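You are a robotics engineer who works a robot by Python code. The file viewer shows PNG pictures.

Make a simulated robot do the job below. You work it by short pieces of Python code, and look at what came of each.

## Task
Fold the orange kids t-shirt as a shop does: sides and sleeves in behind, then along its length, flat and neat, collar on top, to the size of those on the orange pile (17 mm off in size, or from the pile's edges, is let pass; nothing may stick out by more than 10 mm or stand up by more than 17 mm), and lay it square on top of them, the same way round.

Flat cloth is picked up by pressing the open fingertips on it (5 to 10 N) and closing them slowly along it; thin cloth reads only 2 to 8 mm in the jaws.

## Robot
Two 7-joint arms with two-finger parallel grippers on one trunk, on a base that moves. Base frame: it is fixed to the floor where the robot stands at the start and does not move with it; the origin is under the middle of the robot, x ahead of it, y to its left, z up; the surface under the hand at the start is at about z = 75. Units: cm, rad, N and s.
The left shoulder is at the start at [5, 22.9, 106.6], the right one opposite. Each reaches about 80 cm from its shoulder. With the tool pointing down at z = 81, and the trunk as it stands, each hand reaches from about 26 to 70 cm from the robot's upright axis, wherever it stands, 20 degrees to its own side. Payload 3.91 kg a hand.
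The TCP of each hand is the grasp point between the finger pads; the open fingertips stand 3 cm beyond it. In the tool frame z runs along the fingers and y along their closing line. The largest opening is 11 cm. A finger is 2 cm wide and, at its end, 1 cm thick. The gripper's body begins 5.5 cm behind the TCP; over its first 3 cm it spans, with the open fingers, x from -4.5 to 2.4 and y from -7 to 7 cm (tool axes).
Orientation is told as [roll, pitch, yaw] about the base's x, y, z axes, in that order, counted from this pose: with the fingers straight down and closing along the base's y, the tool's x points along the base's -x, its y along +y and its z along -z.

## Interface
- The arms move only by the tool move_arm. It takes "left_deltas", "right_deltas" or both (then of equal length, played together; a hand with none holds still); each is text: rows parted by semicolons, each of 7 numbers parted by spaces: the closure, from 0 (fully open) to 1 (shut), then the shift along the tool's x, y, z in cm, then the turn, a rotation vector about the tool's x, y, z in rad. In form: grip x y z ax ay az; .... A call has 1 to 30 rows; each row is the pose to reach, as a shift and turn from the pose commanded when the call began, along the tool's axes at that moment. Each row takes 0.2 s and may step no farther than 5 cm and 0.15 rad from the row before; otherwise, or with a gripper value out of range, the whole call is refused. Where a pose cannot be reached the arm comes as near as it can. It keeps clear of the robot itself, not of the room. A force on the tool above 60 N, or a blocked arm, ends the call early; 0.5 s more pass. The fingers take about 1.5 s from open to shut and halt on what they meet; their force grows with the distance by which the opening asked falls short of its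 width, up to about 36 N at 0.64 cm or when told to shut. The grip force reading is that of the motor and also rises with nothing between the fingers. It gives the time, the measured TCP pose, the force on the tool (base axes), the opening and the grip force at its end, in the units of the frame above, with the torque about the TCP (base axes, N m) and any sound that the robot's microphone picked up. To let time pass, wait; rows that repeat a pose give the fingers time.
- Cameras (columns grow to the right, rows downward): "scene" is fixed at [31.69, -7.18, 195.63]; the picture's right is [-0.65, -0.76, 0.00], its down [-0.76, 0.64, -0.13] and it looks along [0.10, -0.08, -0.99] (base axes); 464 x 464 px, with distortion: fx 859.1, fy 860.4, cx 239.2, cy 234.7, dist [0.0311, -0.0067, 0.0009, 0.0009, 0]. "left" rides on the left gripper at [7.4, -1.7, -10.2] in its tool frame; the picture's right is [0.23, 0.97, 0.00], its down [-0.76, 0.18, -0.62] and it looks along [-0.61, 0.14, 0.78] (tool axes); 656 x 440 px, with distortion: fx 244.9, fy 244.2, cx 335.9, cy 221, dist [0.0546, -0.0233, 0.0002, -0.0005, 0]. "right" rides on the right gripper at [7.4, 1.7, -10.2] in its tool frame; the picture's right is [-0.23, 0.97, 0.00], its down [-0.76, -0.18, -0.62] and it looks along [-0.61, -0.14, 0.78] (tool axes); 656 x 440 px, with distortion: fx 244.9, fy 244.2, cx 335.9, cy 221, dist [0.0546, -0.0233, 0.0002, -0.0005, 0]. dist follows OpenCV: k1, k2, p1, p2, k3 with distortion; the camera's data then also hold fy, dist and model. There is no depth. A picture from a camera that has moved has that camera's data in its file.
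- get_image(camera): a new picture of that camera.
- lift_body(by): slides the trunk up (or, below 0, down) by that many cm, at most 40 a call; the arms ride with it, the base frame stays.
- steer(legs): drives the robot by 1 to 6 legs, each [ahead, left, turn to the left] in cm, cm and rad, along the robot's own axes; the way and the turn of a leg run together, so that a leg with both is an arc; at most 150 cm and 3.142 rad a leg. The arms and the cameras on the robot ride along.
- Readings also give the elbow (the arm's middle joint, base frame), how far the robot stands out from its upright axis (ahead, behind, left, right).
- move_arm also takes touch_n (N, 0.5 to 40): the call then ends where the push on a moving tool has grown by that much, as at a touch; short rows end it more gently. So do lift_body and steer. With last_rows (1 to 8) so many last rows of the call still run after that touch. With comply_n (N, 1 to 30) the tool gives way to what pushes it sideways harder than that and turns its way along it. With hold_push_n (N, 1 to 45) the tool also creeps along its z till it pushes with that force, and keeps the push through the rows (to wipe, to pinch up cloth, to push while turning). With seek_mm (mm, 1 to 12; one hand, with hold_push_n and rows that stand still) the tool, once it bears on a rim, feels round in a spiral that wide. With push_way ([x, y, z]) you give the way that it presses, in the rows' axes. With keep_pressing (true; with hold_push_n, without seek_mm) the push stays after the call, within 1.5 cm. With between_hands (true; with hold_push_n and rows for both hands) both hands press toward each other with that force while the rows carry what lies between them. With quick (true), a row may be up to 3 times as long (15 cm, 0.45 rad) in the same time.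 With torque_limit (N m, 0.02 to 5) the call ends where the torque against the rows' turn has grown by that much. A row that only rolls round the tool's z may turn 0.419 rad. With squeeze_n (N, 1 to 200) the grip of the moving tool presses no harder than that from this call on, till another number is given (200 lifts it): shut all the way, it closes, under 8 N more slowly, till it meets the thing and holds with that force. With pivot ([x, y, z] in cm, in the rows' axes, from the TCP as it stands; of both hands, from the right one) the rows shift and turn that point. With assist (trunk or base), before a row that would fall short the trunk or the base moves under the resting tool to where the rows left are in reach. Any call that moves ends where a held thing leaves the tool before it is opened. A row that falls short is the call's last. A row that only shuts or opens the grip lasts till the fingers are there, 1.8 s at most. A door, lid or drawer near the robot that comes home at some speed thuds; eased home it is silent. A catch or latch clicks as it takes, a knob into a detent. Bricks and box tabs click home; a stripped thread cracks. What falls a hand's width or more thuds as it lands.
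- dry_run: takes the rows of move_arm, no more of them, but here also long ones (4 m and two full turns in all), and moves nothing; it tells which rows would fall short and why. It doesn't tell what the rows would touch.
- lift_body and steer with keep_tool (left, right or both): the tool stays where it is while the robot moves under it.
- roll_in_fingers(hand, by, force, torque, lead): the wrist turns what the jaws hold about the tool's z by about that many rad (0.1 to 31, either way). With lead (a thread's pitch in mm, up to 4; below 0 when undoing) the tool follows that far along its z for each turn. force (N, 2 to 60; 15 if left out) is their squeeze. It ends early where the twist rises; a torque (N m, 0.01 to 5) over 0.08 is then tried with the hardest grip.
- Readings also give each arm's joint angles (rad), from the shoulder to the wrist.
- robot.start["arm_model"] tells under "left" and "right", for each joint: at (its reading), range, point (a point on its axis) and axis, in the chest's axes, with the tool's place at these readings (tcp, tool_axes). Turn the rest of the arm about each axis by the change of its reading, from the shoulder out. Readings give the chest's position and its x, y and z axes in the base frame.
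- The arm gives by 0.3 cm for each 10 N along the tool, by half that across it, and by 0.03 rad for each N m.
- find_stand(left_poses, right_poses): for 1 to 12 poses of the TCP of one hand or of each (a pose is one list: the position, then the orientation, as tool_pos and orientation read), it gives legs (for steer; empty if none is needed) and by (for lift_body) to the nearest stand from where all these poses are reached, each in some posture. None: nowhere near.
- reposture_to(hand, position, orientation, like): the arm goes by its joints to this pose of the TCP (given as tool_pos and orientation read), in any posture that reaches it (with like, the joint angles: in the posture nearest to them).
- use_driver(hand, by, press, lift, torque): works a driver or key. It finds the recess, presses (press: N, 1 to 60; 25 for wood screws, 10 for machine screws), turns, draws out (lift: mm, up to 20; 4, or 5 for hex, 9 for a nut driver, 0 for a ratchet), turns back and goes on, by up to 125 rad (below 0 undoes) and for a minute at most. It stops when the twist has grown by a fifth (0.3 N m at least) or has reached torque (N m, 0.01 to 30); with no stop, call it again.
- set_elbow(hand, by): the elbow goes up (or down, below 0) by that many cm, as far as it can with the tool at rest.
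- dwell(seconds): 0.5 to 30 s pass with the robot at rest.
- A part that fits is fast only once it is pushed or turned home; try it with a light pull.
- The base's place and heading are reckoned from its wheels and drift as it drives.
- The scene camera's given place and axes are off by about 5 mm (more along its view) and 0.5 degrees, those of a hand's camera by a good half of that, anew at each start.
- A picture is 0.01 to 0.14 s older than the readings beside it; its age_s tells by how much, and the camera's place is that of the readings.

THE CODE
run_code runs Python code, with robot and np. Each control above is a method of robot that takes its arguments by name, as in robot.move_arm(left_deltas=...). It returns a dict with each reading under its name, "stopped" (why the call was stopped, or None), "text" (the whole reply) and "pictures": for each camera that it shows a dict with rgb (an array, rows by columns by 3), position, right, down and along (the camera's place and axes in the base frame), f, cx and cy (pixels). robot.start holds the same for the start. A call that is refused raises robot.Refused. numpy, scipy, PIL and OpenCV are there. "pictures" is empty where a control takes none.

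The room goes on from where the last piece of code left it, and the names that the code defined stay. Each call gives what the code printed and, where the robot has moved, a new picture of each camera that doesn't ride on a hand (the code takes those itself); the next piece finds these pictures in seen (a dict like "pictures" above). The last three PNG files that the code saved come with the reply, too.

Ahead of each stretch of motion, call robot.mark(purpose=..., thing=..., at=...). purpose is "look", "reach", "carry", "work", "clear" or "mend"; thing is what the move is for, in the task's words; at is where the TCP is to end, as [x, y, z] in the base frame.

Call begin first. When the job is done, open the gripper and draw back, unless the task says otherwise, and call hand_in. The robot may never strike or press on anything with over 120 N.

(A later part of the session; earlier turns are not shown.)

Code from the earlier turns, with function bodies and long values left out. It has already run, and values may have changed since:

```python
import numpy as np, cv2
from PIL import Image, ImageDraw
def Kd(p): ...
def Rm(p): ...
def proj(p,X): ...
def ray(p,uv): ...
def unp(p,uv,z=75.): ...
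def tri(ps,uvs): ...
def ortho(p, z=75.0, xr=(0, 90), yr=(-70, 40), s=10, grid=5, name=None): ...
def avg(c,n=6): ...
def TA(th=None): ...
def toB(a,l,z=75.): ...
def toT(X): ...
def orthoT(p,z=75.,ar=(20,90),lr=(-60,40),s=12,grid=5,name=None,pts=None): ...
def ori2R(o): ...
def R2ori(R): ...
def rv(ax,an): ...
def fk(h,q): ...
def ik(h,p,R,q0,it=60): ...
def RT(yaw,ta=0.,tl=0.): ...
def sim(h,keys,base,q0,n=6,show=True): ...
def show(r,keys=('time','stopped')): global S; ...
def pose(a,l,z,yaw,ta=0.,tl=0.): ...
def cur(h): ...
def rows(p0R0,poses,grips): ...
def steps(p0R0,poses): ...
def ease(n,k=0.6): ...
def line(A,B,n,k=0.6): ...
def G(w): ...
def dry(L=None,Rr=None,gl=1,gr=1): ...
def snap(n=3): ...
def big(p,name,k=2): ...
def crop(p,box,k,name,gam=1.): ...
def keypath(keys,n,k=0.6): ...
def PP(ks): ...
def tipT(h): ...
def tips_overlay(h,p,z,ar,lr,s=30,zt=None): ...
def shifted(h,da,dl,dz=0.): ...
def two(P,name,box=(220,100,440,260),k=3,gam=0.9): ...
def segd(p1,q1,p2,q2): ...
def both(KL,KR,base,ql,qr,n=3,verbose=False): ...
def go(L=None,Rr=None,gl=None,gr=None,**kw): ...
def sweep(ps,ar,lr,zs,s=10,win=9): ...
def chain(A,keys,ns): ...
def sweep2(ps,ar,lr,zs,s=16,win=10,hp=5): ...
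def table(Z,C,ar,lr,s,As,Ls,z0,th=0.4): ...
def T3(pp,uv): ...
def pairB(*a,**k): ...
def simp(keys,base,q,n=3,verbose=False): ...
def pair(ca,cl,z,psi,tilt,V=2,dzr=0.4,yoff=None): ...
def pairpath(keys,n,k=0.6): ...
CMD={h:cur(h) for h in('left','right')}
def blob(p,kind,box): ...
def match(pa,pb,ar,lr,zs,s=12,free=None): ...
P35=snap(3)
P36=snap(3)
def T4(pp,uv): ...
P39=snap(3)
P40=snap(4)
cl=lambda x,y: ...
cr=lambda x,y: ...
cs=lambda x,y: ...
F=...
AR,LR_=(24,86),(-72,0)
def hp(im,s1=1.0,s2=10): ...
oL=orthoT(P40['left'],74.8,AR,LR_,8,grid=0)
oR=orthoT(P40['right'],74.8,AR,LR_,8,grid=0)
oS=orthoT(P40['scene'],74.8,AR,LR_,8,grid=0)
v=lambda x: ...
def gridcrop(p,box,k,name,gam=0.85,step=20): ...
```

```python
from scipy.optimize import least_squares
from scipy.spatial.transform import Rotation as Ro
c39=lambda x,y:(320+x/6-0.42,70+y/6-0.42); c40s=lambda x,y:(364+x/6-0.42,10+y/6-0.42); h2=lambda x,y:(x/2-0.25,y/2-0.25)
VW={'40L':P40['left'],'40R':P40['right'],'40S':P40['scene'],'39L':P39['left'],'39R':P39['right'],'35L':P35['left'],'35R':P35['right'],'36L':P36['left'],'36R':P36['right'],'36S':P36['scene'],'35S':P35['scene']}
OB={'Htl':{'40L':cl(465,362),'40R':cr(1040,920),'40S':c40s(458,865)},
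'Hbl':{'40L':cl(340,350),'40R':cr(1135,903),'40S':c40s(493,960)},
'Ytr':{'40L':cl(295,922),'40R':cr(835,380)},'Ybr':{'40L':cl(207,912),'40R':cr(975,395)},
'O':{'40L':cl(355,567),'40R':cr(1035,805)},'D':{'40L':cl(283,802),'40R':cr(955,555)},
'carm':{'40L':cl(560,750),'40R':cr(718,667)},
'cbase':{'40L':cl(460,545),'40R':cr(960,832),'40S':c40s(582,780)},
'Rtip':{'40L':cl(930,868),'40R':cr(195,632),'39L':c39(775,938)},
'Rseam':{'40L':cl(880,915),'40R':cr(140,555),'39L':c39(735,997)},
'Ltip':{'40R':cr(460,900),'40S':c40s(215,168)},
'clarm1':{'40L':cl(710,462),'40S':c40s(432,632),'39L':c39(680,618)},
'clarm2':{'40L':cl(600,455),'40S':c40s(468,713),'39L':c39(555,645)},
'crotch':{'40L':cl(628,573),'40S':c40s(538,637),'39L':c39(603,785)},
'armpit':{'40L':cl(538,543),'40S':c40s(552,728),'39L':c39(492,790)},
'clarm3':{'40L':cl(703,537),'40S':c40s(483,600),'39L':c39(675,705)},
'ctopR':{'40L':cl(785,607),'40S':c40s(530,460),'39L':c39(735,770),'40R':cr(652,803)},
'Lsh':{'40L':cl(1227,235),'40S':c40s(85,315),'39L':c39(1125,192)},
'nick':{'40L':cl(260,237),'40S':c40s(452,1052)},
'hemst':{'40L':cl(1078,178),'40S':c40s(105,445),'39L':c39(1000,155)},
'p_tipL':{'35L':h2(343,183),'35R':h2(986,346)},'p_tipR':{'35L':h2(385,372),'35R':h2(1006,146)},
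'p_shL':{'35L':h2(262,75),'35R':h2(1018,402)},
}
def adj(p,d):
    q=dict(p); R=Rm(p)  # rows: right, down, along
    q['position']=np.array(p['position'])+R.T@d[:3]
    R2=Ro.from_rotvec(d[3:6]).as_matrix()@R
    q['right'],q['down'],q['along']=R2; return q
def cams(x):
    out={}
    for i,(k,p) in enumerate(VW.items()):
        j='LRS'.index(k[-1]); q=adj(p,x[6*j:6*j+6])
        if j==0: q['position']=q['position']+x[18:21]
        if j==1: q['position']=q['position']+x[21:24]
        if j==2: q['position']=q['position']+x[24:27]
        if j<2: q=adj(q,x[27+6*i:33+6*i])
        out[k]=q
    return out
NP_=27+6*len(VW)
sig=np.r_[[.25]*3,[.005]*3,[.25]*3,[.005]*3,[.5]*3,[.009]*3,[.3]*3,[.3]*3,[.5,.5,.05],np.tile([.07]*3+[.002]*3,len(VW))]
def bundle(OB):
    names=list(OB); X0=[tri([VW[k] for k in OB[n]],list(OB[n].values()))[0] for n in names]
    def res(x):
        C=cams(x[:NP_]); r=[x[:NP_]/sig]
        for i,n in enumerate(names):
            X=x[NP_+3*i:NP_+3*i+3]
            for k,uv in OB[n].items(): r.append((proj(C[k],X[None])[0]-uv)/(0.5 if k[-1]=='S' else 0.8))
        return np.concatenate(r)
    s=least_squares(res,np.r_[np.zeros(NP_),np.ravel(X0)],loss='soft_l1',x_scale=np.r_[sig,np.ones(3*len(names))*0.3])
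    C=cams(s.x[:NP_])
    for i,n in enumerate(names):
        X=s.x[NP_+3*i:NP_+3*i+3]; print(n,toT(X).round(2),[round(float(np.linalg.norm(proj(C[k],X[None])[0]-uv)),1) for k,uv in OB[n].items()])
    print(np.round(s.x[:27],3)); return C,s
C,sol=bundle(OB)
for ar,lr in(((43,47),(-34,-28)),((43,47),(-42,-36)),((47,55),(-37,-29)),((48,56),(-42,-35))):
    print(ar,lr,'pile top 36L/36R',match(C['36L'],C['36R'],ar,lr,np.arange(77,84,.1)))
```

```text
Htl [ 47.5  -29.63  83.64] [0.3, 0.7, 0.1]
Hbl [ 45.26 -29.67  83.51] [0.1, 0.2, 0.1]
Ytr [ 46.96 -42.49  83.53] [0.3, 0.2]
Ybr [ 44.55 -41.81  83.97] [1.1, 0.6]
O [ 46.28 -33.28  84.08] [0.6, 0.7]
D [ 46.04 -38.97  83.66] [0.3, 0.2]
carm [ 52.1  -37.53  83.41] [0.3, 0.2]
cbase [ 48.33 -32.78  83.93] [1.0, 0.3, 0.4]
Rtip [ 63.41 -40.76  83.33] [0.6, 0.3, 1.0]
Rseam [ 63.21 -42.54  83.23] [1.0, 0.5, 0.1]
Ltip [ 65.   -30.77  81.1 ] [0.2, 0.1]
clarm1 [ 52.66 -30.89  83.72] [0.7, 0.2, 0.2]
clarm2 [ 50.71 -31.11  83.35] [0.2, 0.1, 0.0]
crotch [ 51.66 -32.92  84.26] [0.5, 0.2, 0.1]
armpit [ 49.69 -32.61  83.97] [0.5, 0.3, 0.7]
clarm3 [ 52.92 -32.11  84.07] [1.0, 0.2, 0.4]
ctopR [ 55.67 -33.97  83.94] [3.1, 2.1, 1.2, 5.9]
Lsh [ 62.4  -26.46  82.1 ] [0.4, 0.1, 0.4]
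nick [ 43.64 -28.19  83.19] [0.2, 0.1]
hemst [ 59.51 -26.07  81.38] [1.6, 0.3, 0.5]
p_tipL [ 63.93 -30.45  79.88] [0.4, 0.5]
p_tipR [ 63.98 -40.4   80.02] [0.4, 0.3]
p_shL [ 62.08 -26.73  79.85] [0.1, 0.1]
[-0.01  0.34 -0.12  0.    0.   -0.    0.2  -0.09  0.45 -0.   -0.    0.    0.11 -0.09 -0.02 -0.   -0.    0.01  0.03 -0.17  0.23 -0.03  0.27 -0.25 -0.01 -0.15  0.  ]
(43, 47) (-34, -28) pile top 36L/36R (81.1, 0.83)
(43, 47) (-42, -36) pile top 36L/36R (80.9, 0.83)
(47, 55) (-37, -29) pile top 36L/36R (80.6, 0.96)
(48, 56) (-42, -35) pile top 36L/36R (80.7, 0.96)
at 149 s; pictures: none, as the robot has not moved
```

```python
AR,LR_=(40,67),(-48,-24); s_=16
zs=np.arange(79.5,86.5,0.1)
def sweepN(ps,ar,lr,zs,s=16,win=9,hp=6,ch=(0,1)):
    cs=[]
    for z in zs:
        hs=[]
        for p in ps:
            o=orthoT(p,z=z,ar=ar,lr=lr,s=s,grid=0).astype(np.float32); i=cv2.GaussianBlur(np.log(o[...,0]+o[...,1]+10),(0,0),1.2)
            hs.append(i-cv2.GaussianBlur(i,(0,0),hp))
        f=lambda x: cv2.GaussianBlur(x,(0,0),win)
        cs.append(f(hs[0]*hs[1])/np.sqrt(f(hs[0]**2)*f(hs[1]**2)+1e-12))
    cs=np.array(cs); return np.array(zs)[cs.argmax(0)],cs.max(0)
As=range(65,41,-1); Ls=range(-26,-47,-1)
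for n,ps in (('L/R',[C['40L'],C['40R']]),('L/S',[C['40L'],C['40S']]),('L39/L40',[C['40L'],C['39L']])):
    Z,Cc=sweepN(ps,AR,LR_,zs); print(n); table(Z,Cc,AR,LR_,s_,As,Ls,80.7,0.6)
a=orthoT(C['40L'],83.3,(37,69),(-49,-22),25,grid=2); b=orthoT(C['40R'],83.3,(37,69),(-49,-22),25,grid=2)
Image.fromarray(np.hstack([a,b])).save('o.png')
print(tipT('left'),tipT('right'))
```

```text
1  2.3  1.7   .    . 
  63   .    .   1.2   .    .    .    .   1.7  2.3   .   0.8  1.0   .    .    .   5.6  5.7  3.0  2.6  2.7  2.8
  62   .    .    .    .    .    .    .   2.1   .    .    .    .    .    .    .    .   4.5  3.1  2.9  2.8  2.8
  61   .    .    .    .    .    .    .    .   5.1  5.7   .    .    .    .    .   3.1  4.7  4.7   .    .    . 
  60   .    .    .    .    .    .   3.8  5.3  5.5  2.3  2.4   .    .    .   3.0  3.1  4.8  4.7   .    .    . 
  59   .    .    .    .    .    .   3.7  3.7   .    .   2.5  2.4  2.5  2.6   .    .    .    .    .    .    . 
  58   .    .    .    .    .    .    .   3.6   .    .   2.6  2.3  2.3   .    .    .    .    .    .    .    . 
  57   .    .    .    .    .    .    .    .    .    .   2.5  2.3  2.4  2.6   .    .   3.1   .    .    .    . 
  56   .    .    .    .    .    .    .    .    .    .   2.5  2.4  2.4  2.6  3.3   .   3.1   .    .    .    . 
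  55   .    .    .    .    .    .    .    .    .   2.7  2.6  2.4  2.5  2.7  3.3  3.1   .    .    .    .    . 
  54   .    .    .    .    .    .    .    .    .   2.6  2.6  2.5   .    .    .    .    .    .    .    .    . 
  53   .    .    .    .    .    .    .    .    .   2.6  2.5  2.6  2.7   .   2.0  2.0  2.0   .    .    .    . 
  52   .    .    .    .    .    .   5.0   .    .    .   2.4  2.6  2.6  0.6  0.6   .   1.9   .    .    .    . 
  51   .    .    .    .    .    .    .    .    .    .   0.2  2.5   .   0.6  0.5   .    .    .    .    .    . 
  50   .    .    .    .    .   3.4  3.5   .    .    .    .    .    .    .    .    .    .    .    .    .    . 
  49 -0.4   .    .    .   3.5  3.5  3.4  3.3  3.1  2.0   .    .    .    .   1.2   .    .    .    .    .    . 
  48 -0.3   .   1.1  3.1  3.1  3.1  3.2  3.3  3.5  2.1   .    .    .   3.1  2.0   .    .    .    .    .    . 
  47   .    .   1.0  3.1  3.1  3.1  3.2  3.4  3.5   .    .  -0.0   .   3.2  1.9   .   2.9  2.8   .    .    . 
  46   .    .    .   3.1  3.1  3.0   .  -1.2   .    .    .   2.5  2.5  0.2  0.1  3.2  3.0  2.9   .   0.2   . 
  45   .    .    .    .   2.8  2.8  2.7  2.7  3.0  3.1  2.5  2.4  2.5  2.9  0.1  3.1  3.0  3.0   .    .    . 
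  44   .    .    .    .    .    .    .   3.1  3.1  3.1  2.5  2.5  2.5  2.9  3.0  3.0  3.0   .    .    .    . 
  43   .    .    .    .    .    .    .    .    .    .    .    .    .    .   4.7 -1.2 -1.2   .    .    .    . 
  42   .    .    .    .    .    .    .    .    .    .    .    .    .    .    .    .  -1.1  3.1   .    .    . 
L/S
      -26  -27  -28  -29  -30  -31  -32  -33  -34  -35  -36  -37  -38  -39  -40  -41  -42  -43  -44  -45  -46
  65  4.6 -0.4 -0.1  0.1   .    .   4.3   .    .    .    .    .    .    .    .    .    .    .    .    .    . 
  64 -1.0  2.7   .    .    .    .    .    .    .   3.5   .    .    .    .    .    .    .    .    .    .    . 
  63   .    .    .    .    .    .    .    .   5.7  3.5   .    .    .    .    .    .    .    .    .    .    . 
  62   .  -1.2 -1.2   .    .    .    .    .    .    .    .    .    .    .    .    .    .    .    .    .    . 
  61   .   0.3 -1.2   .    .    .    .    .    .    .    .    .    .    .    .    .    .    .    .    .    . 
  60  1.3 -0.9 -1.0   .    .    .    .    .    .   2.1  2.1   .    .    .    .    .    .    .    .    .    . 
  59  1.2 -0.6 -0.6   .    .    .   3.6  3.5   .    .    .    .    .    .    .    .    .    .    .    .    . 
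  58 -0.2 -0.4  0.4  2.6  2.6   .    .    .    .    .    .    .    .    .    .    .    .    .    .    .    . 
  57   .  -0.2 -0.1   .   2.8   .    .    .    .    .    .    .    .    .    .    .    .    .    .    .    . 
  56   .   0.8 -0.3   .    .    .    .   3.0  2.9   .    .    .    .    .    .    .    .    .    .    .    . 
  55   .  -1.2 -0.9  2.6   .    .   3.5  3.1  2.9   .    .    .    .    .    .    .    .    .    .    .    . 
  54   .  -1.2 -0.7  2.8  3.1  3.1  3.6  3.4   .    .    .    .    .    .    .    .    .    .    .    .    . 
  53   .  -1.2 -0.6  3.1  3.1  3.1  3.4  3.5   .    .    .    .    .    .    .    .    .    .    .    .    . 
  52   .  -0.1 -0.5  3.3  3.1  3.1  3.6  3.6   .    .    .    .    .    .    .    .    .    .    .    .    . 
  51   .   1.0  0.1  4.7  2.9  2.7  2.8   .    .    .    .    .    .    .    .    .    .    .    .    .    . 
  50   .    .   1.4   .   2.8  2.8  2.9   .    .    .    .    .    .    .    .    .    .    .    .    .    . 
  49   .    .   2.7  2.9  2.7  2.8  2.9   .    .    .    .    .    .    .    .    .    .    .    .    .    . 
  48   .  -1.2 -1.2  2.9  2.8  2.7   .    .    .    .    .    .    .    .    .    .    .    .    .    .    . 
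  47   .  -1.2  0.1  3.0  2.8  2.7   .    .    .    .    .    .    .    .    .    .    .    .    .    .    . 
  46   .   2.5  1.2  2.8  2.7  2.5   .    .    .    .    .    .    .    .    .    .    .    .    .    .    . 
  45   .  -1.2  2.3  2.7  2.5   .    .    .    .    .    .    .    .    .    .    .    .    .    .    .    . 
  44 -1.2 -1.2  2.7  2.6   .    .    .    .    .    .    .    .    .    .    .    .    .    .    .    .    . 
  43   .    .   2.7  2.5   .    .    .    .    .    .    .    .    .    .    .    .    .    .    .    .    . 
  42   .    .  -1.2   .    .    .    .    .    .    .    .    .    .    .    .    .    .    .    .    .    . 
L39/L40
      -26  -27  -28  -29  -30  -31  -32  -33  -34  -35  -36  -37  -38  -39  -40  -41  -42  -43  -44  -45  -46
  65   .    .    .    .    .    .    .    .    .   4.7   .    .   0.8  0.8  0.7  0.7   .    .    .    .    . 
  64   .    .   5.3  5.3   .    .    .   5.3   .    .    .    .   0.8  0.7  0.7  0.7   .    .    .    .    . 
  63  2.4   .    .   5.3   .    .    .    .    .    .    .    .    .    .    .    .   1.6  1.7   .    .    . 
  62   .    .    .    .    .    .    .    .    .    .    .    .    .    .    .    .   2.2   .    .    .    . 
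  61   .    .    .    .    .    .    .    .    .    .    .    .    .    .    .   2.5  2.1   .    .    .    . 
  60  2.7   .    .    .    .    .    .    .    .    .    .   2.2  2.1  2.1  2.4  2.6  3.0   .    .    .    . 
  59   .    .    .    .    .    .    .    .    .    .    .    .   2.1  2.2  2.5  2.9  2.8   .    .    .    . 
  58  2.0  2.0   .    .    .    .    .    .    .   4.1   .   2.1  2.1  2.2  2.9  2.9   .    .    .    .    . 
  57  1.9  1.8  1.7   .    .    .    .    .    .    .    .   2.0  2.1  2.4  3.0   .    .    .    .    .    . 
  56  2.0  1.7  1.8   .    .    .    .    .    .    .    .   2.0  2.0   .    .    .    .    .   1.8  0.6   . 
  55  5.7  1.7  1.7   .    .    .   3.6  3.5   .    .    .    .    .    .    .    .    .    .   1.9  1.8   . 
  54   .   1.8   .    .    .   3.0  3.7  3.7   .    .   2.6   .    .    .    .    .    .    .    .    .    . 
  53   .    .   1.8   .   2.9  3.0  3.6  3.7   .    .    .    .    .    .    .    .    .    .    .    .    . 
  52   .    .   1.8   .   2.8  2.9  2.8  3.6   .    .    .    .    .    .    .    .    .    .    .    .    . 
  51   .    .   1.7   .   2.7  2.7  2.8   .    .    .    .    .    .    .   3.3   .    .    .    .    .    . 
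  50   .    .   1.8   .   2.7  2.6  2.8  3.1   .    .    .    .    .    .    .    .    .    .   0.3   .    . 
  49   .    .  -0.1   .    .    .   3.1  3.2   .    .    .    .    .    .    .    .    .    .    .    .    . 
  48   .    .   2.3   .    .    .    .    .    .    .    .    .    .    .    .    .    .    .    .    .    . 
  47   .    .   0.8   .    .    .    .    .    .    .    .    .   2.2   .    .    .    .    .    .    .    . 
  46   .    .   1.1   .    .    .    .    .    .    .    .   2.1  2.1   .    .    .    .    .    .    .    . 
  45   .    .    .    .   2.5  2.4   .    .    .    .   2.3   .    .    .    .    .    .    .    .    .    . 
  44   .    .    .    .    .    .    .    .    .    .    .    .    .    .    .    .    .    .    .    .    . 
  43   .    .    .    .    .    .    .    .    .   1.9   .    .    .    .    .    .    .    .    .    .    . 
  42   .    .    .    .    .    .    .    .    .    .    .    .    .    .    .    .    .    .    .    .    . 
[ 41.42 -30.24  93.5 ] [ 41.43 -42.22  93.89]
at 149 s; pictures: o.png
```

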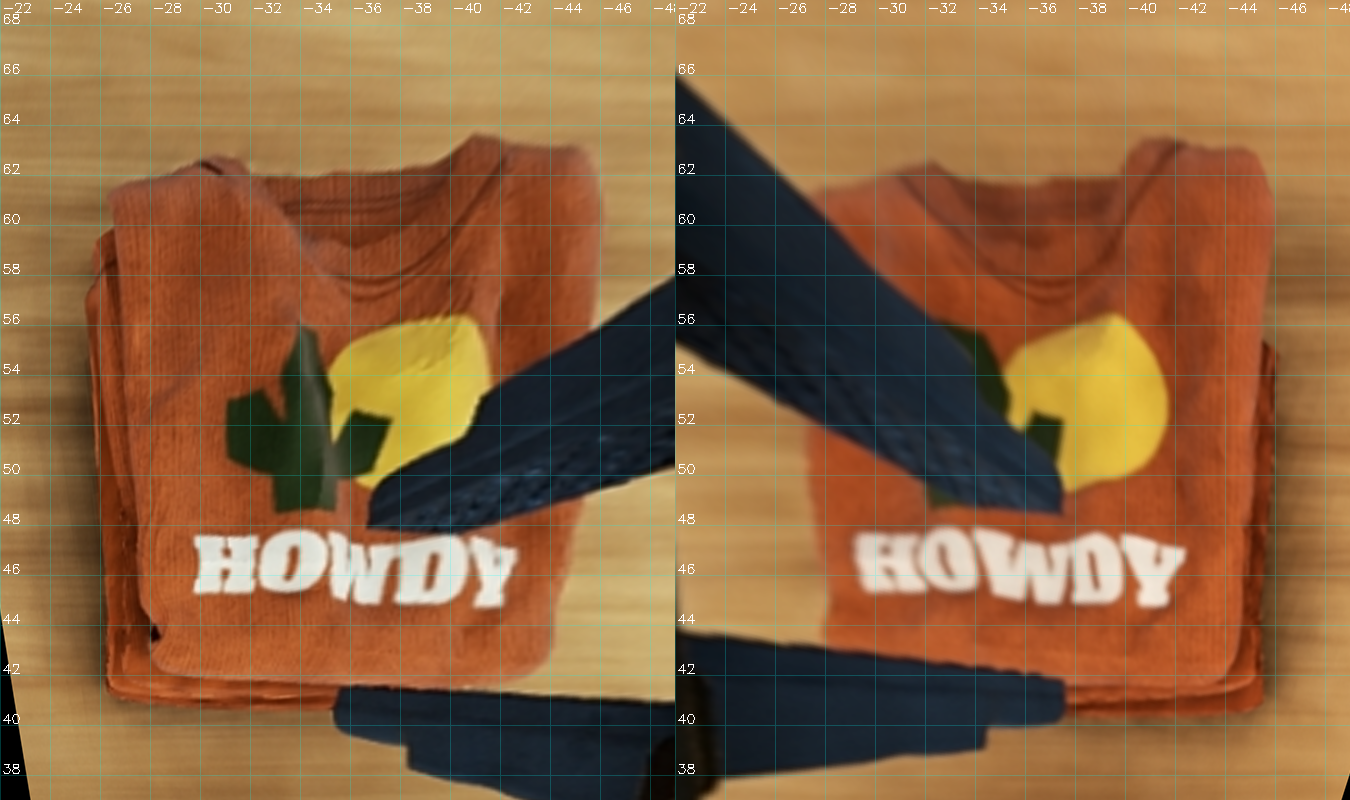

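```python
AR,LR_=(38,68),(-49,-23)
ims=[orthoT(C['35L'],80.0,AR,LR_,26,grid=2),orthoT(C['35R'],80.0,AR,LR_,26,grid=2)]
Image.fromarray(np.hstack(ims)).save('a.png')
ims=[orthoT(C['36L'],80.0,AR,LR_,26,grid=2),orthoT(C['36R'],80.0,AR,LR_,26,grid=2)]
Image.fromarray(np.hstack(ims)).save('b.png')
ims=[orthoT(C['40L'],81.7,AR,LR_,26,grid=2),orthoT(C['40R'],82.7,AR,LR_,26,grid=2)]
Image.fromarray(np.hstack(ims)).save('c.png')
for k in C: print(k,toT(np.array(C[k]['position'])).round(1))
```

```text
40L [ 38.  -22.6 106.6]
40R [ 36.7 -49.3 105.6]
40S [ 32.3   4.4 195.7]
39L [ 35.5 -22.8  92.7]
39R [ 34.7 -49.2  91.2]
35L [ 61.3 -22.3 108.1]
35R [ 61.  -48.7 106.7]
36L [ 44.7 -22.2 102.4]
36R [ 44.3 -48.8 100.9]
36S [ 32.3   4.4 195.7]
35S [ 32.3   4.4 195.7]
at 149 s; pictures: a.png, b.png, c.png
```

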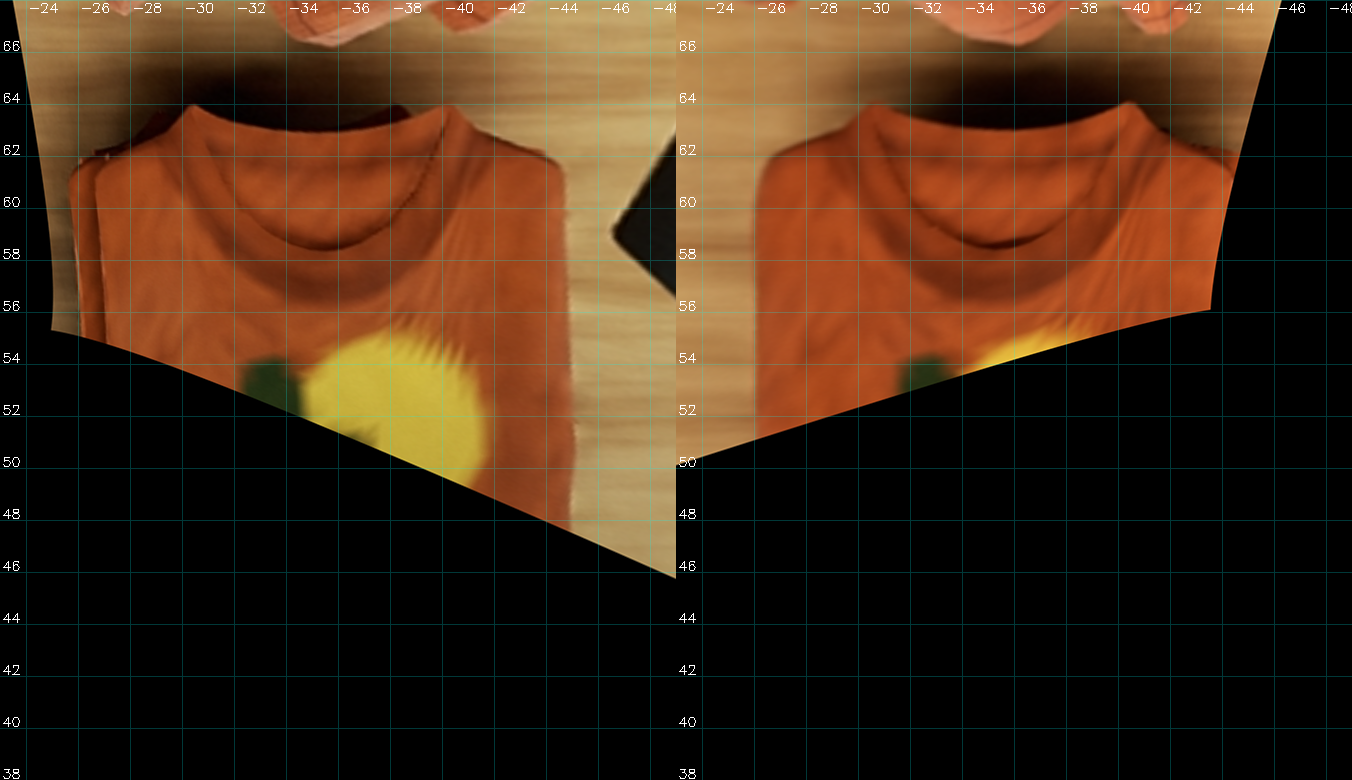

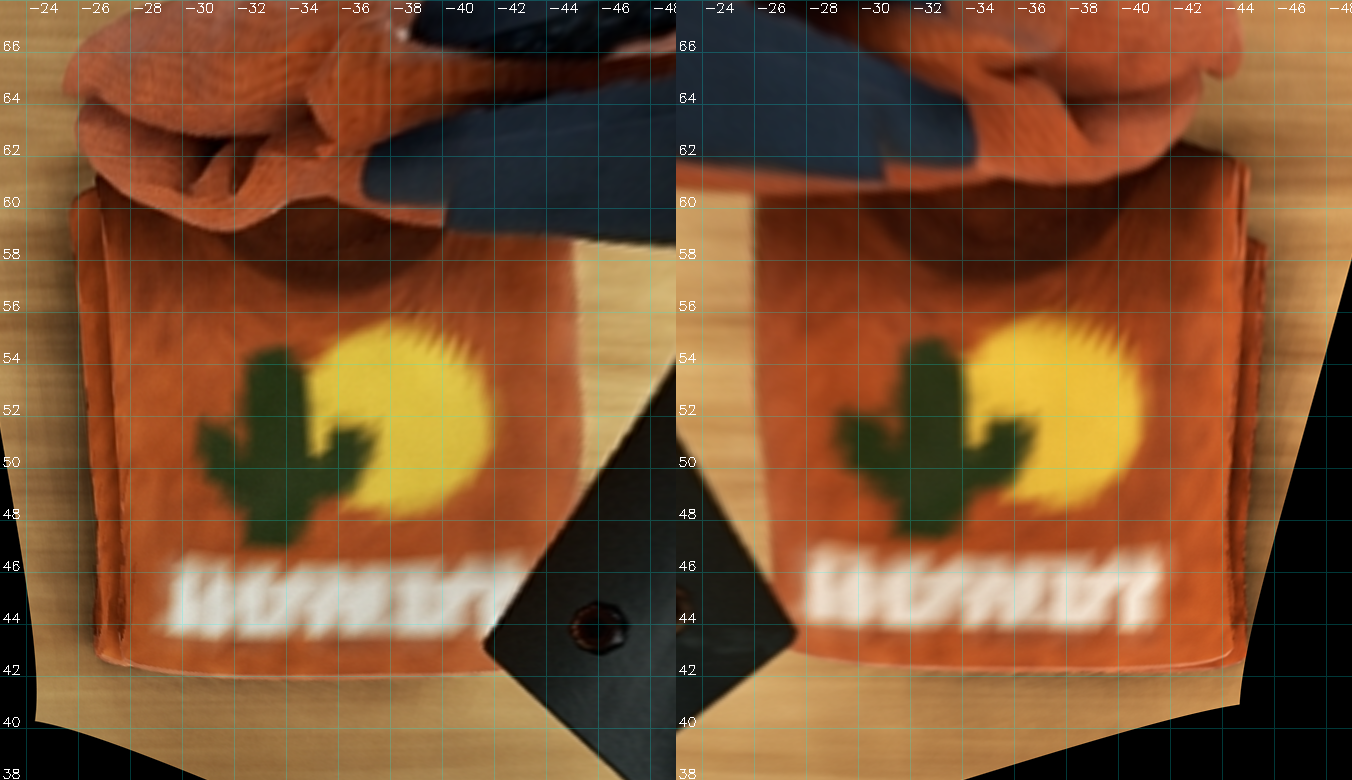

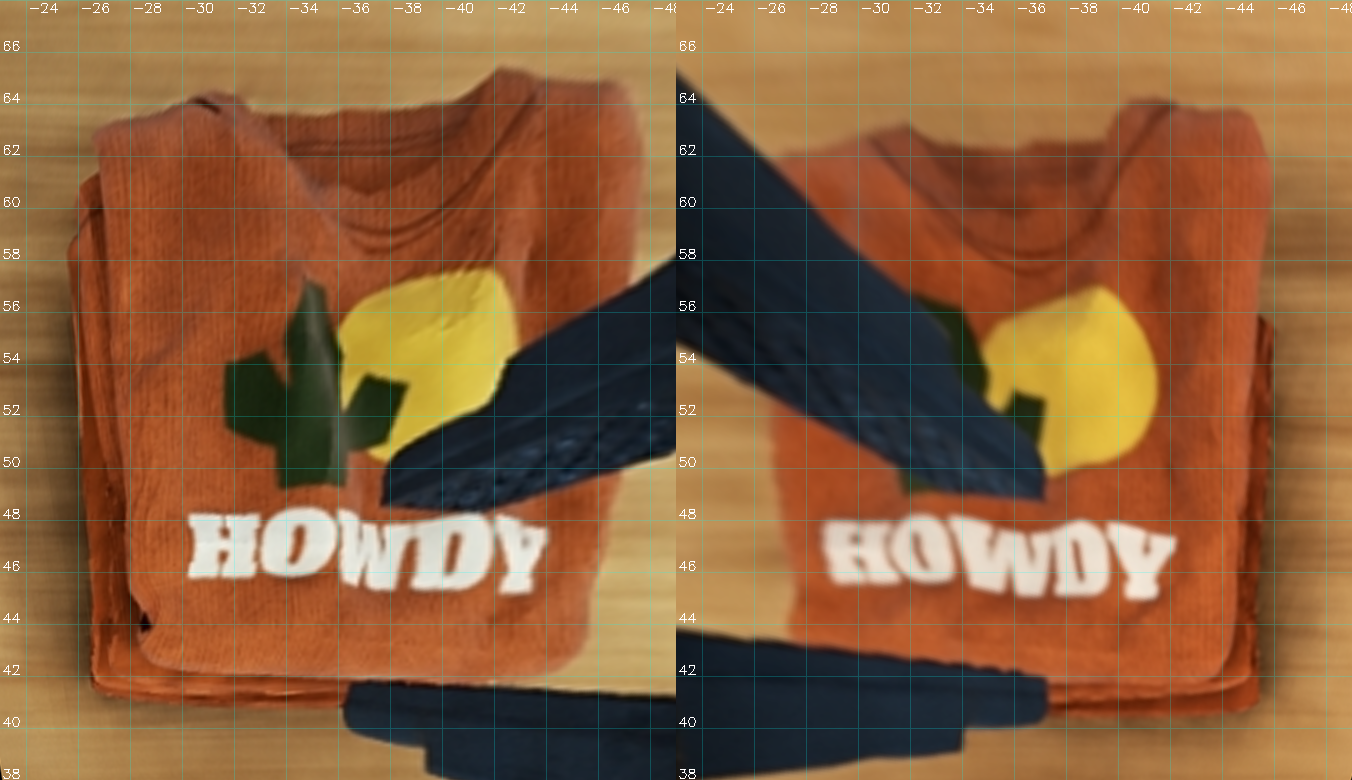

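```python
def angdiff(R1,R2): return np.degrees(np.linalg.norm(Ro.from_matrix(R1.T@R2).as_rotvec()))
for h,ys in(('left',range(262,272)),('right',range(82,92))):
    t=tipT(h); print(h,min((round(angdiff(CMD[h][1],pose(*t,y,-10,tl)[1]),2),y,tl) for y in ys for tl in range(-10,11)))
```

```text
left (np.float64(0.44), 266, 2)
right (np.float64(0.38), 85, -2)
at 149 s; pictures: none, as the robot has not moved
```

```python
tl_,tr_=tipT('left'),tipT('right')
KL=[(*tl_,266,-10,2),(48,-31.5,91,266,-5,2),(53.5,-32.4,85.6,266,0,2)]
KR=[(*tr_,85,-10,-2),(51,-46.5,92,85,-5,-2),(60.5,-48.5,87,85,0,-2)]
pl=PP(keypath(KL,9)); pr=PP(keypath(KR,9))
dry(pl+[pose(53.5,-32.4,81,266,0,2)],pr+[pr[-1]],G(5.5),G(1.5))
```

```text
L steps [4.6  0.03]
R steps [3.15 0.03]
every row is in reach
at 149 s; pictures: scene
```

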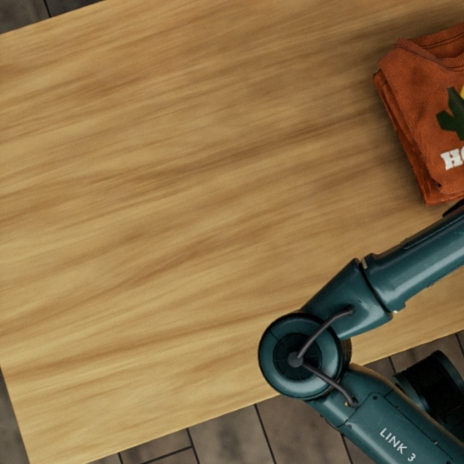

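```python
robot.mark(purpose='reach',thing='orange kids t-shirt, to pat it flat and square',at=[float(x) for x in pl[-1][0]])
r=go(pl,pr,G(5.5),G(1.5))
P41=snap(4)
big(P41['left'],'l.png'); big(P41['right'],'r.png'); crop(P41['scene'],(344,0,464,220),4.5,'s.png',0.8)
```

```text
t 150.9 stopped None base [-14.36, -37.96, -0.263] chest [-14.41, -38.03, 110.12]
  left tip(T) [ 53.48 -32.42  85.46] ori [  -0.1   -2.  -115.3] F(T) [-0.3  -0.33  0.1 ] w 5.5 gf 0.1 q [ 1.37  0.19 -1.32  1.19 -1.81  1.67  2.35]
  right tip(T) [ 60.54 -48.42  86.87] ori [ 0.4 -2.2 64.2] F(T) [-0.04  0.09 -0.2 ] w 1.44 gf 0.1 q [ 1.54  0.36 -1.55  1.04  1.57 -1.54 -0.7 ]
at 151 s; pictures: scene, l.png, r.png, s.png
```

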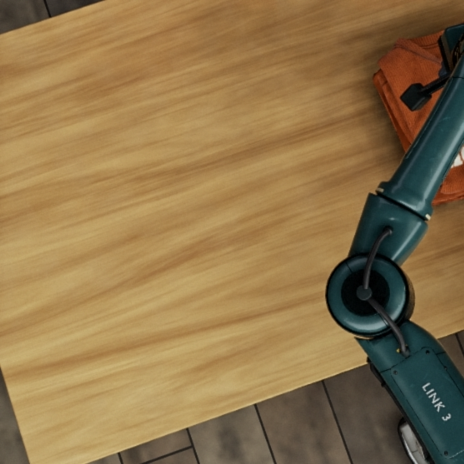

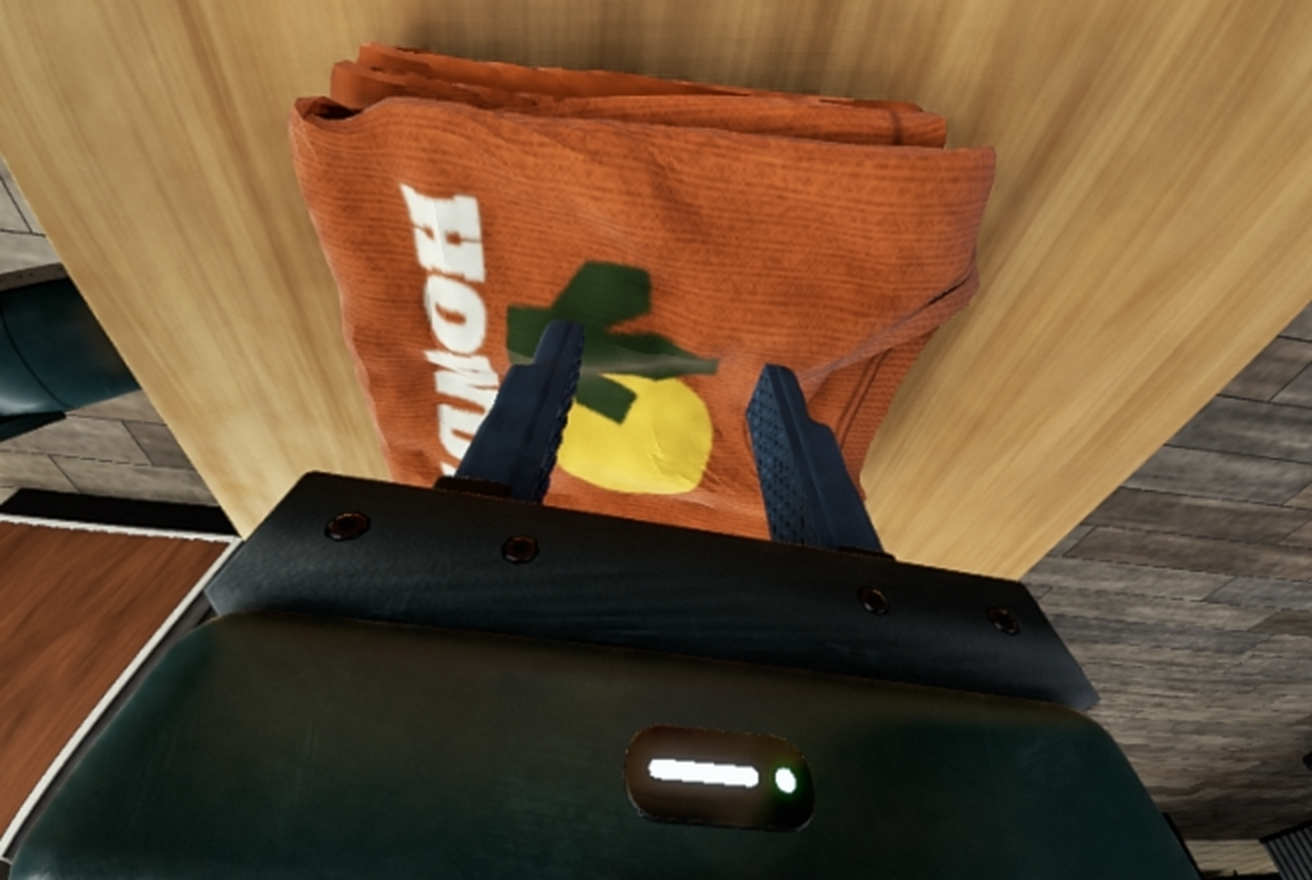

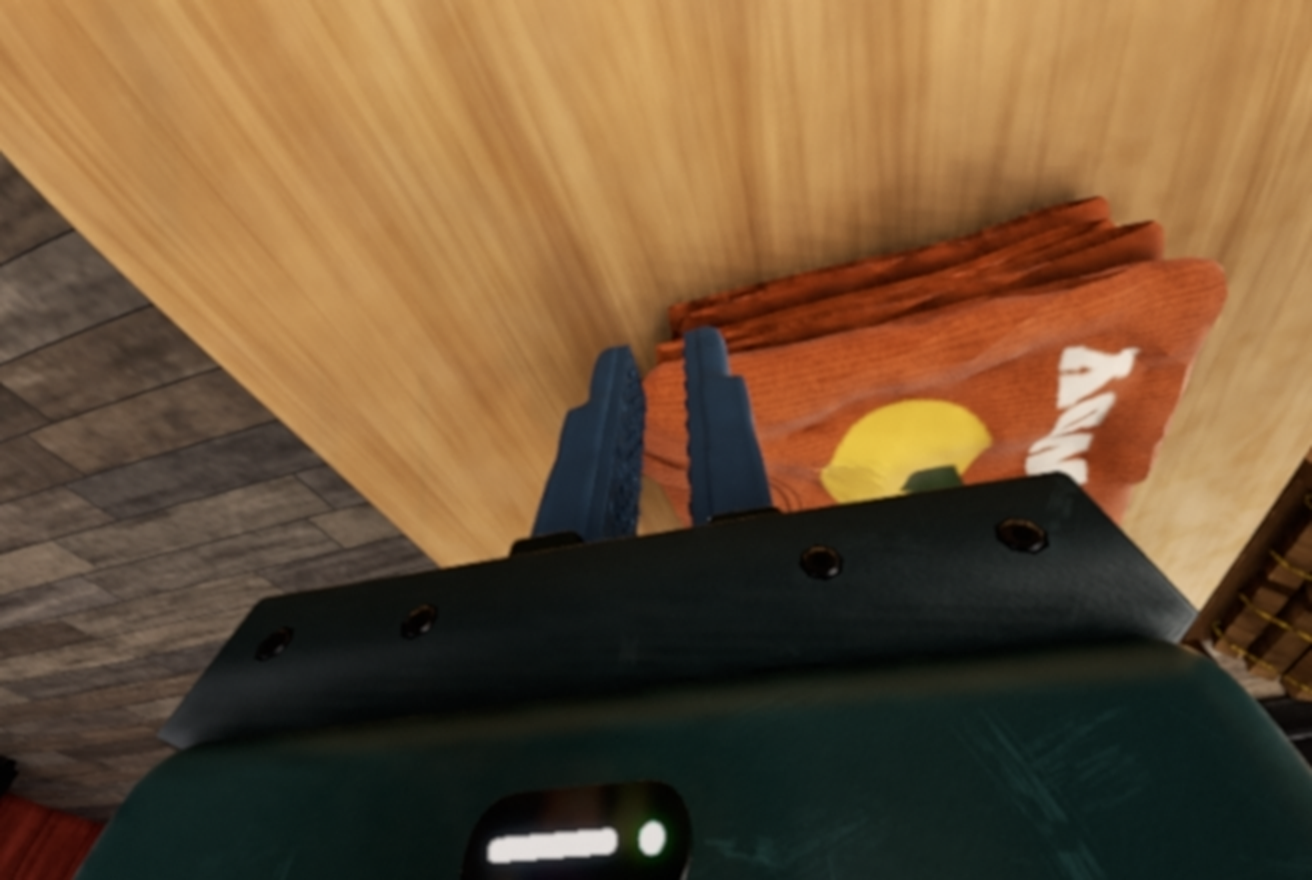

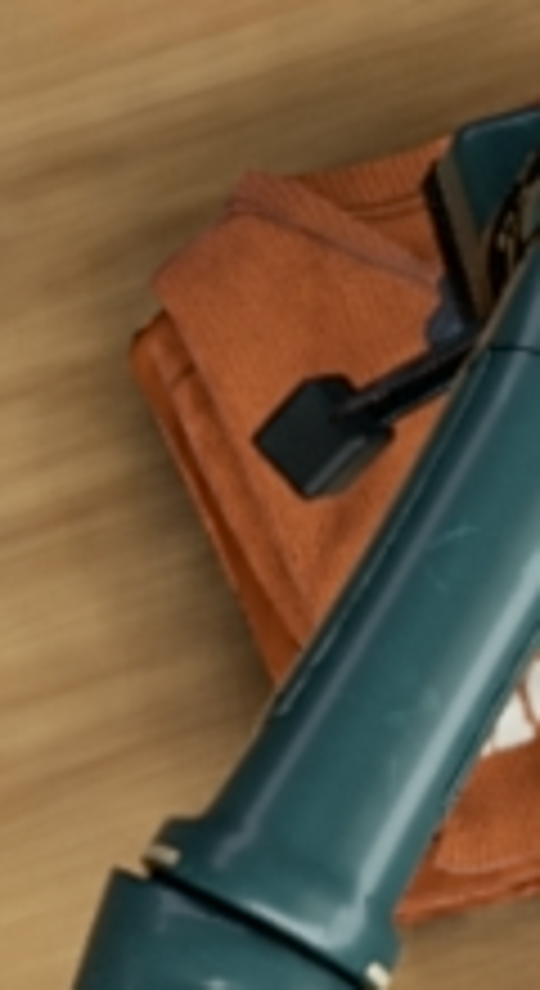

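```python
def cor(p,h,x=None):
    x=sol.x if x is None else x
    j={'left':0,'right':1,'scene':2}[h]; q=adj(p,x[6*j:6*j+6]); q['position']=q['position']+x[18+3*j:21+3*j]; return q
L41,R41=cor(P41['left'],'left'),cor(P41['right'],'right')
AR,LR_=(40,67),(-48,-24)
Z,Cc=sweepN([C['40L'],L41],AR,LR_,zs,win=8,hp=5); Z41=Z.copy(); C41=Cc.copy()
table(Z,Cc,AR,LR_,s_,range(64,41,-1),Ls,80.7,0.45)
AR2,LR2=(38,68),(-49,-23)
Image.fromarray(np.hstack([orthoT(L41,83.5,AR2,LR2,26,grid=2),orthoT(R41,82.3,AR2,LR2,26,grid=2)])).save('a.png')
gridcrop(P41['right'],(300,90,620,270),4.4,'r.png')
print(toT(L41['position']),toT(R41['position']))
```

```text
-26  -27  -28  -29  -30  -31  -32  -33  -34  -35  -36  -37  -38  -39  -40  -41  -42  -43  -44  -45  -46
  64  3.0  3.2  3.3  3.4  3.4  3.4  3.7  4.0  5.4  5.3  5.5  1.7  1.5  1.5  1.5  1.6  1.6   .    .    .    . 
  63  2.5  2.4  2.0   .    .    .    .    .    .   5.4  1.5  1.6   .    .   1.8  1.7   .    .    .    .    . 
  62  2.6  2.1  2.1   .   2.7  2.8   .   3.5   .   1.7  1.7  3.5   .    .    .  -1.0 -0.4   .    .    .    . 
  61   .    .    .    .   2.9  3.0   .   3.6  3.6  1.8  1.9  3.6   .    .  -0.8 -0.8   .    .    .    .    . 
  60  1.7  1.9   .    .    .    .    .   2.5   .    .    .    .   3.0   .    .    .    .    .    .    .    . 
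  59  1.8  2.0  3.4   .    .   3.2   .    .    .    .    .   3.1   .    .  -0.9 -1.1 -1.2   .    .    .    . 
  58  1.9  2.0  2.0  3.2   .    .    .    .    .    .    .    .    .  -0.7 -0.8 -1.0   .    .    .    .    . 
  57  1.8  2.1  1.9   .    .    .    .    .    .   5.4  5.5   .   2.5  2.9 -1.2 -1.1  2.4   .    .    .    . 
  56  1.9  2.4  3.0  3.0   .    .    .    .    .    .   2.5  2.5  2.6  3.0  3.2 -1.0  2.4   .    .    .    . 
  55  2.5  2.0  2.9  3.0   .    .   4.0  3.6  3.3  2.6  2.5  2.5  2.6  3.1  3.2   .   1.5   .    .    .    . 
  54   .   1.8  3.0  3.1  3.2  3.3  3.9  3.8  3.3  2.7  2.6  2.6  3.3  3.4   .    .    .    .    .    .    . 
  53   .   1.5  3.1  3.4  3.3  3.3  3.6  3.8  2.9  2.1  2.4  2.7  2.7  3.5   .    .    .    .    .    .    . 
  52   .   1.2  2.5  3.6  3.2  3.3  4.0  3.9   .   2.2  2.2  2.6  2.5  3.9  3.8   .    .    .    .    .    . 
  51   .   1.2  2.7  3.6  3.0  3.0  3.2  3.8   .   5.7  2.3  2.1  4.5   .   3.9   .    .    .    .  -1.1   . 
  50   .   1.3  3.0  3.2  3.0  3.1  3.3  3.4   .   5.7   .    .    .    .    .    .    .    .    .    .    . 
  49   .  -1.1  3.0  3.2  2.9  3.1  3.4  3.5   .    .    .    .    .    .    .    .   0.4   .    .    .    . 
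  48   .  -1.2  2.9  3.0  3.0  3.0  3.1  3.5  3.6   .   2.3   .    .    .    .    .    .    .    .    .    . 
  47  5.7 -1.2  3.0  3.1  3.0  3.0  3.0  3.4  3.6 -0.8  2.3   .   4.8   .    .    .    .    .    .    .    . 
  46  5.6 -1.2  2.1  2.8  2.7  2.0  2.7  2.8  2.8  2.9  2.4  2.3  4.9   .    .    .    .    .   0.8   .    . 
  45  5.1   .   2.0  2.1  2.7  2.6  2.6  2.7  2.8  2.8  2.4  2.3  2.5  2.6  2.7  4.5  4.2   .    .    .    . 
  44  4.7   .   2.2  2.3  2.6  2.6  2.7  2.7  2.8   .   2.5  2.4  2.5  2.7  2.7   .    .    .    .    .    . 
  43  3.7   .   2.5  2.4   .   3.2   .    .    .    .    .    .    .    .    .    .    .    .    .    .    . 
  42  3.4   .    .   3.5  2.2  3.2  3.2  3.2  0.8   .    .   4.2  0.7  0.7   .    .    .    .    .   3.0   . 
[ 52.49 -24.83  99.02] [ 58.06 -55.62  99.12]
at 151 s; pictures: a.png, r.png
```

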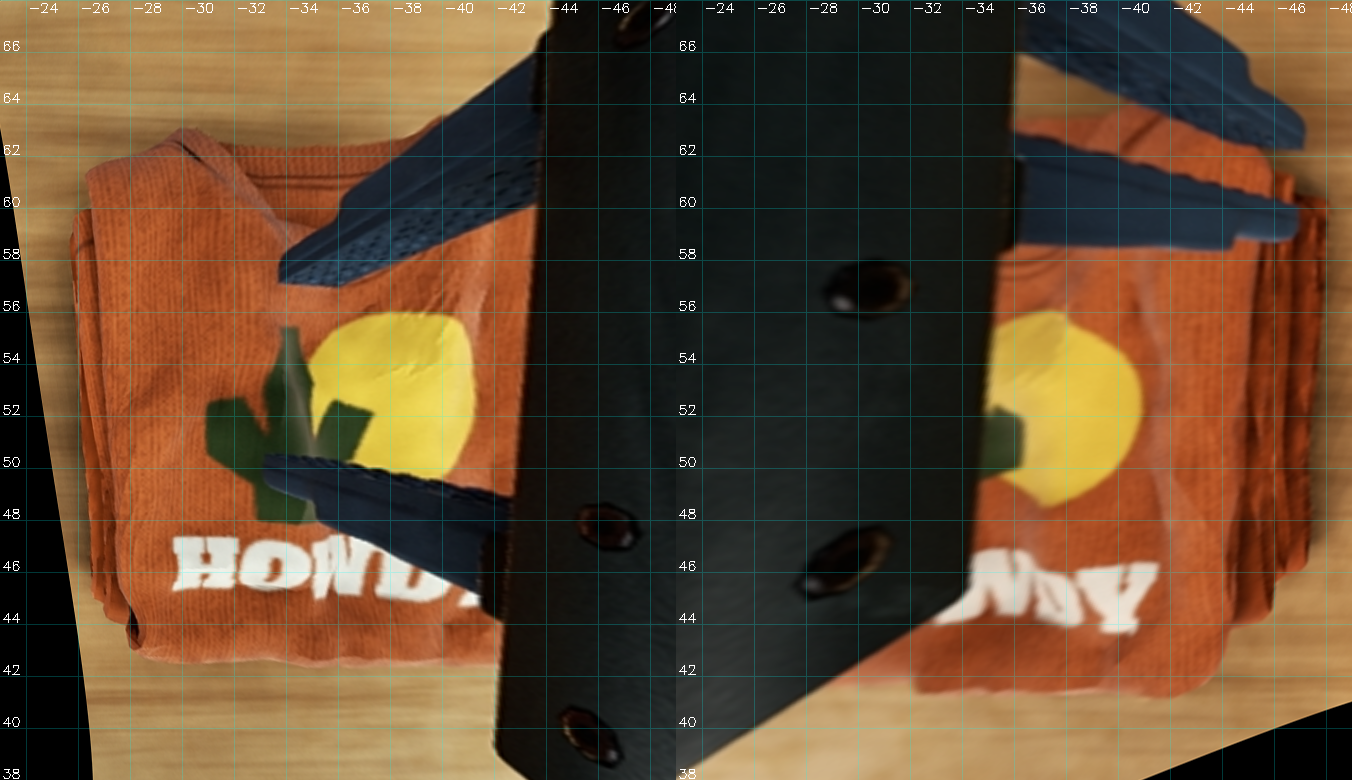

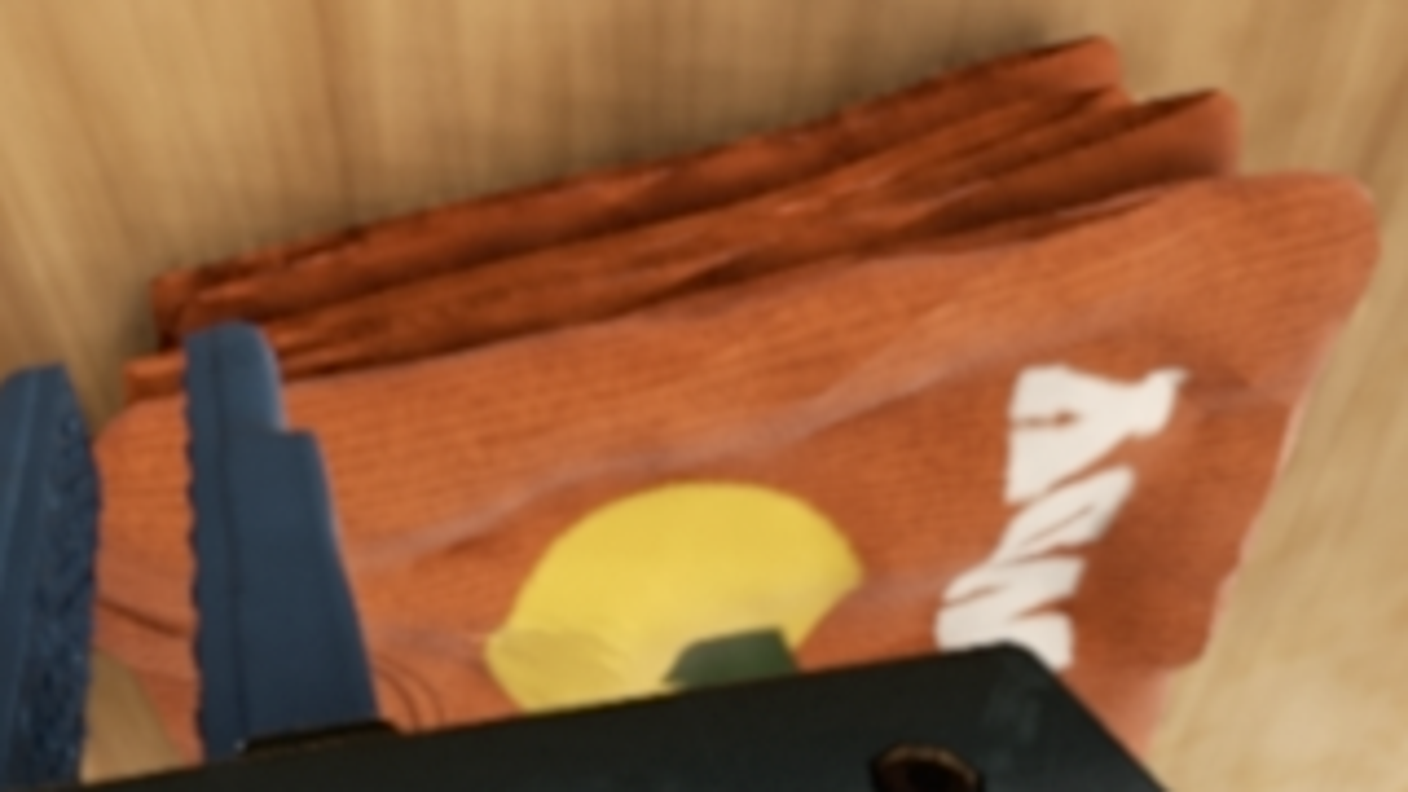

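```python
t0=tipT('left')
pl=[shifted('left',0,0,-d) for d in (0.8,1.6,2.3,2.9,3.4,3.9,4.3,4.7,5.1,5.5,5.9)]
robot.mark(purpose='work',thing='orange kids t-shirt, pat the ridge flat',at=[float(x) for x in shifted('left',0,0,-4.5)[0]])
r=go(pl,None,G(5.5),None,touch_n=7)
P42=snap(2)
big(P42['left'],'l.png'); big(P42['right'],'r.png')
```

```text
t 153.8 stopped None base [-14.36, -37.96, -0.263] chest [-14.45, -38.01, 110.12]
  left tip(T) [ 53.47 -32.48  79.96] ori [   0.1   -2.  -115.3] F(T) [-0.19 -0.07  6.3 ] w 5.5 gf 0.1 q [ 1.28  0.18 -1.36  1.16 -1.87  1.57  2.33]
  right tip(T) [ 60.5  -48.43  86.92] ori [ 0.3 -2.2 64.2] F(T) [-0.32 -0.01  0.  ] w 1.44 gf 0.1 q [ 1.54  0.37 -1.55  1.05  1.57 -1.54 -0.7 ]
at 154 s; pictures: scene, l.png, r.png
```

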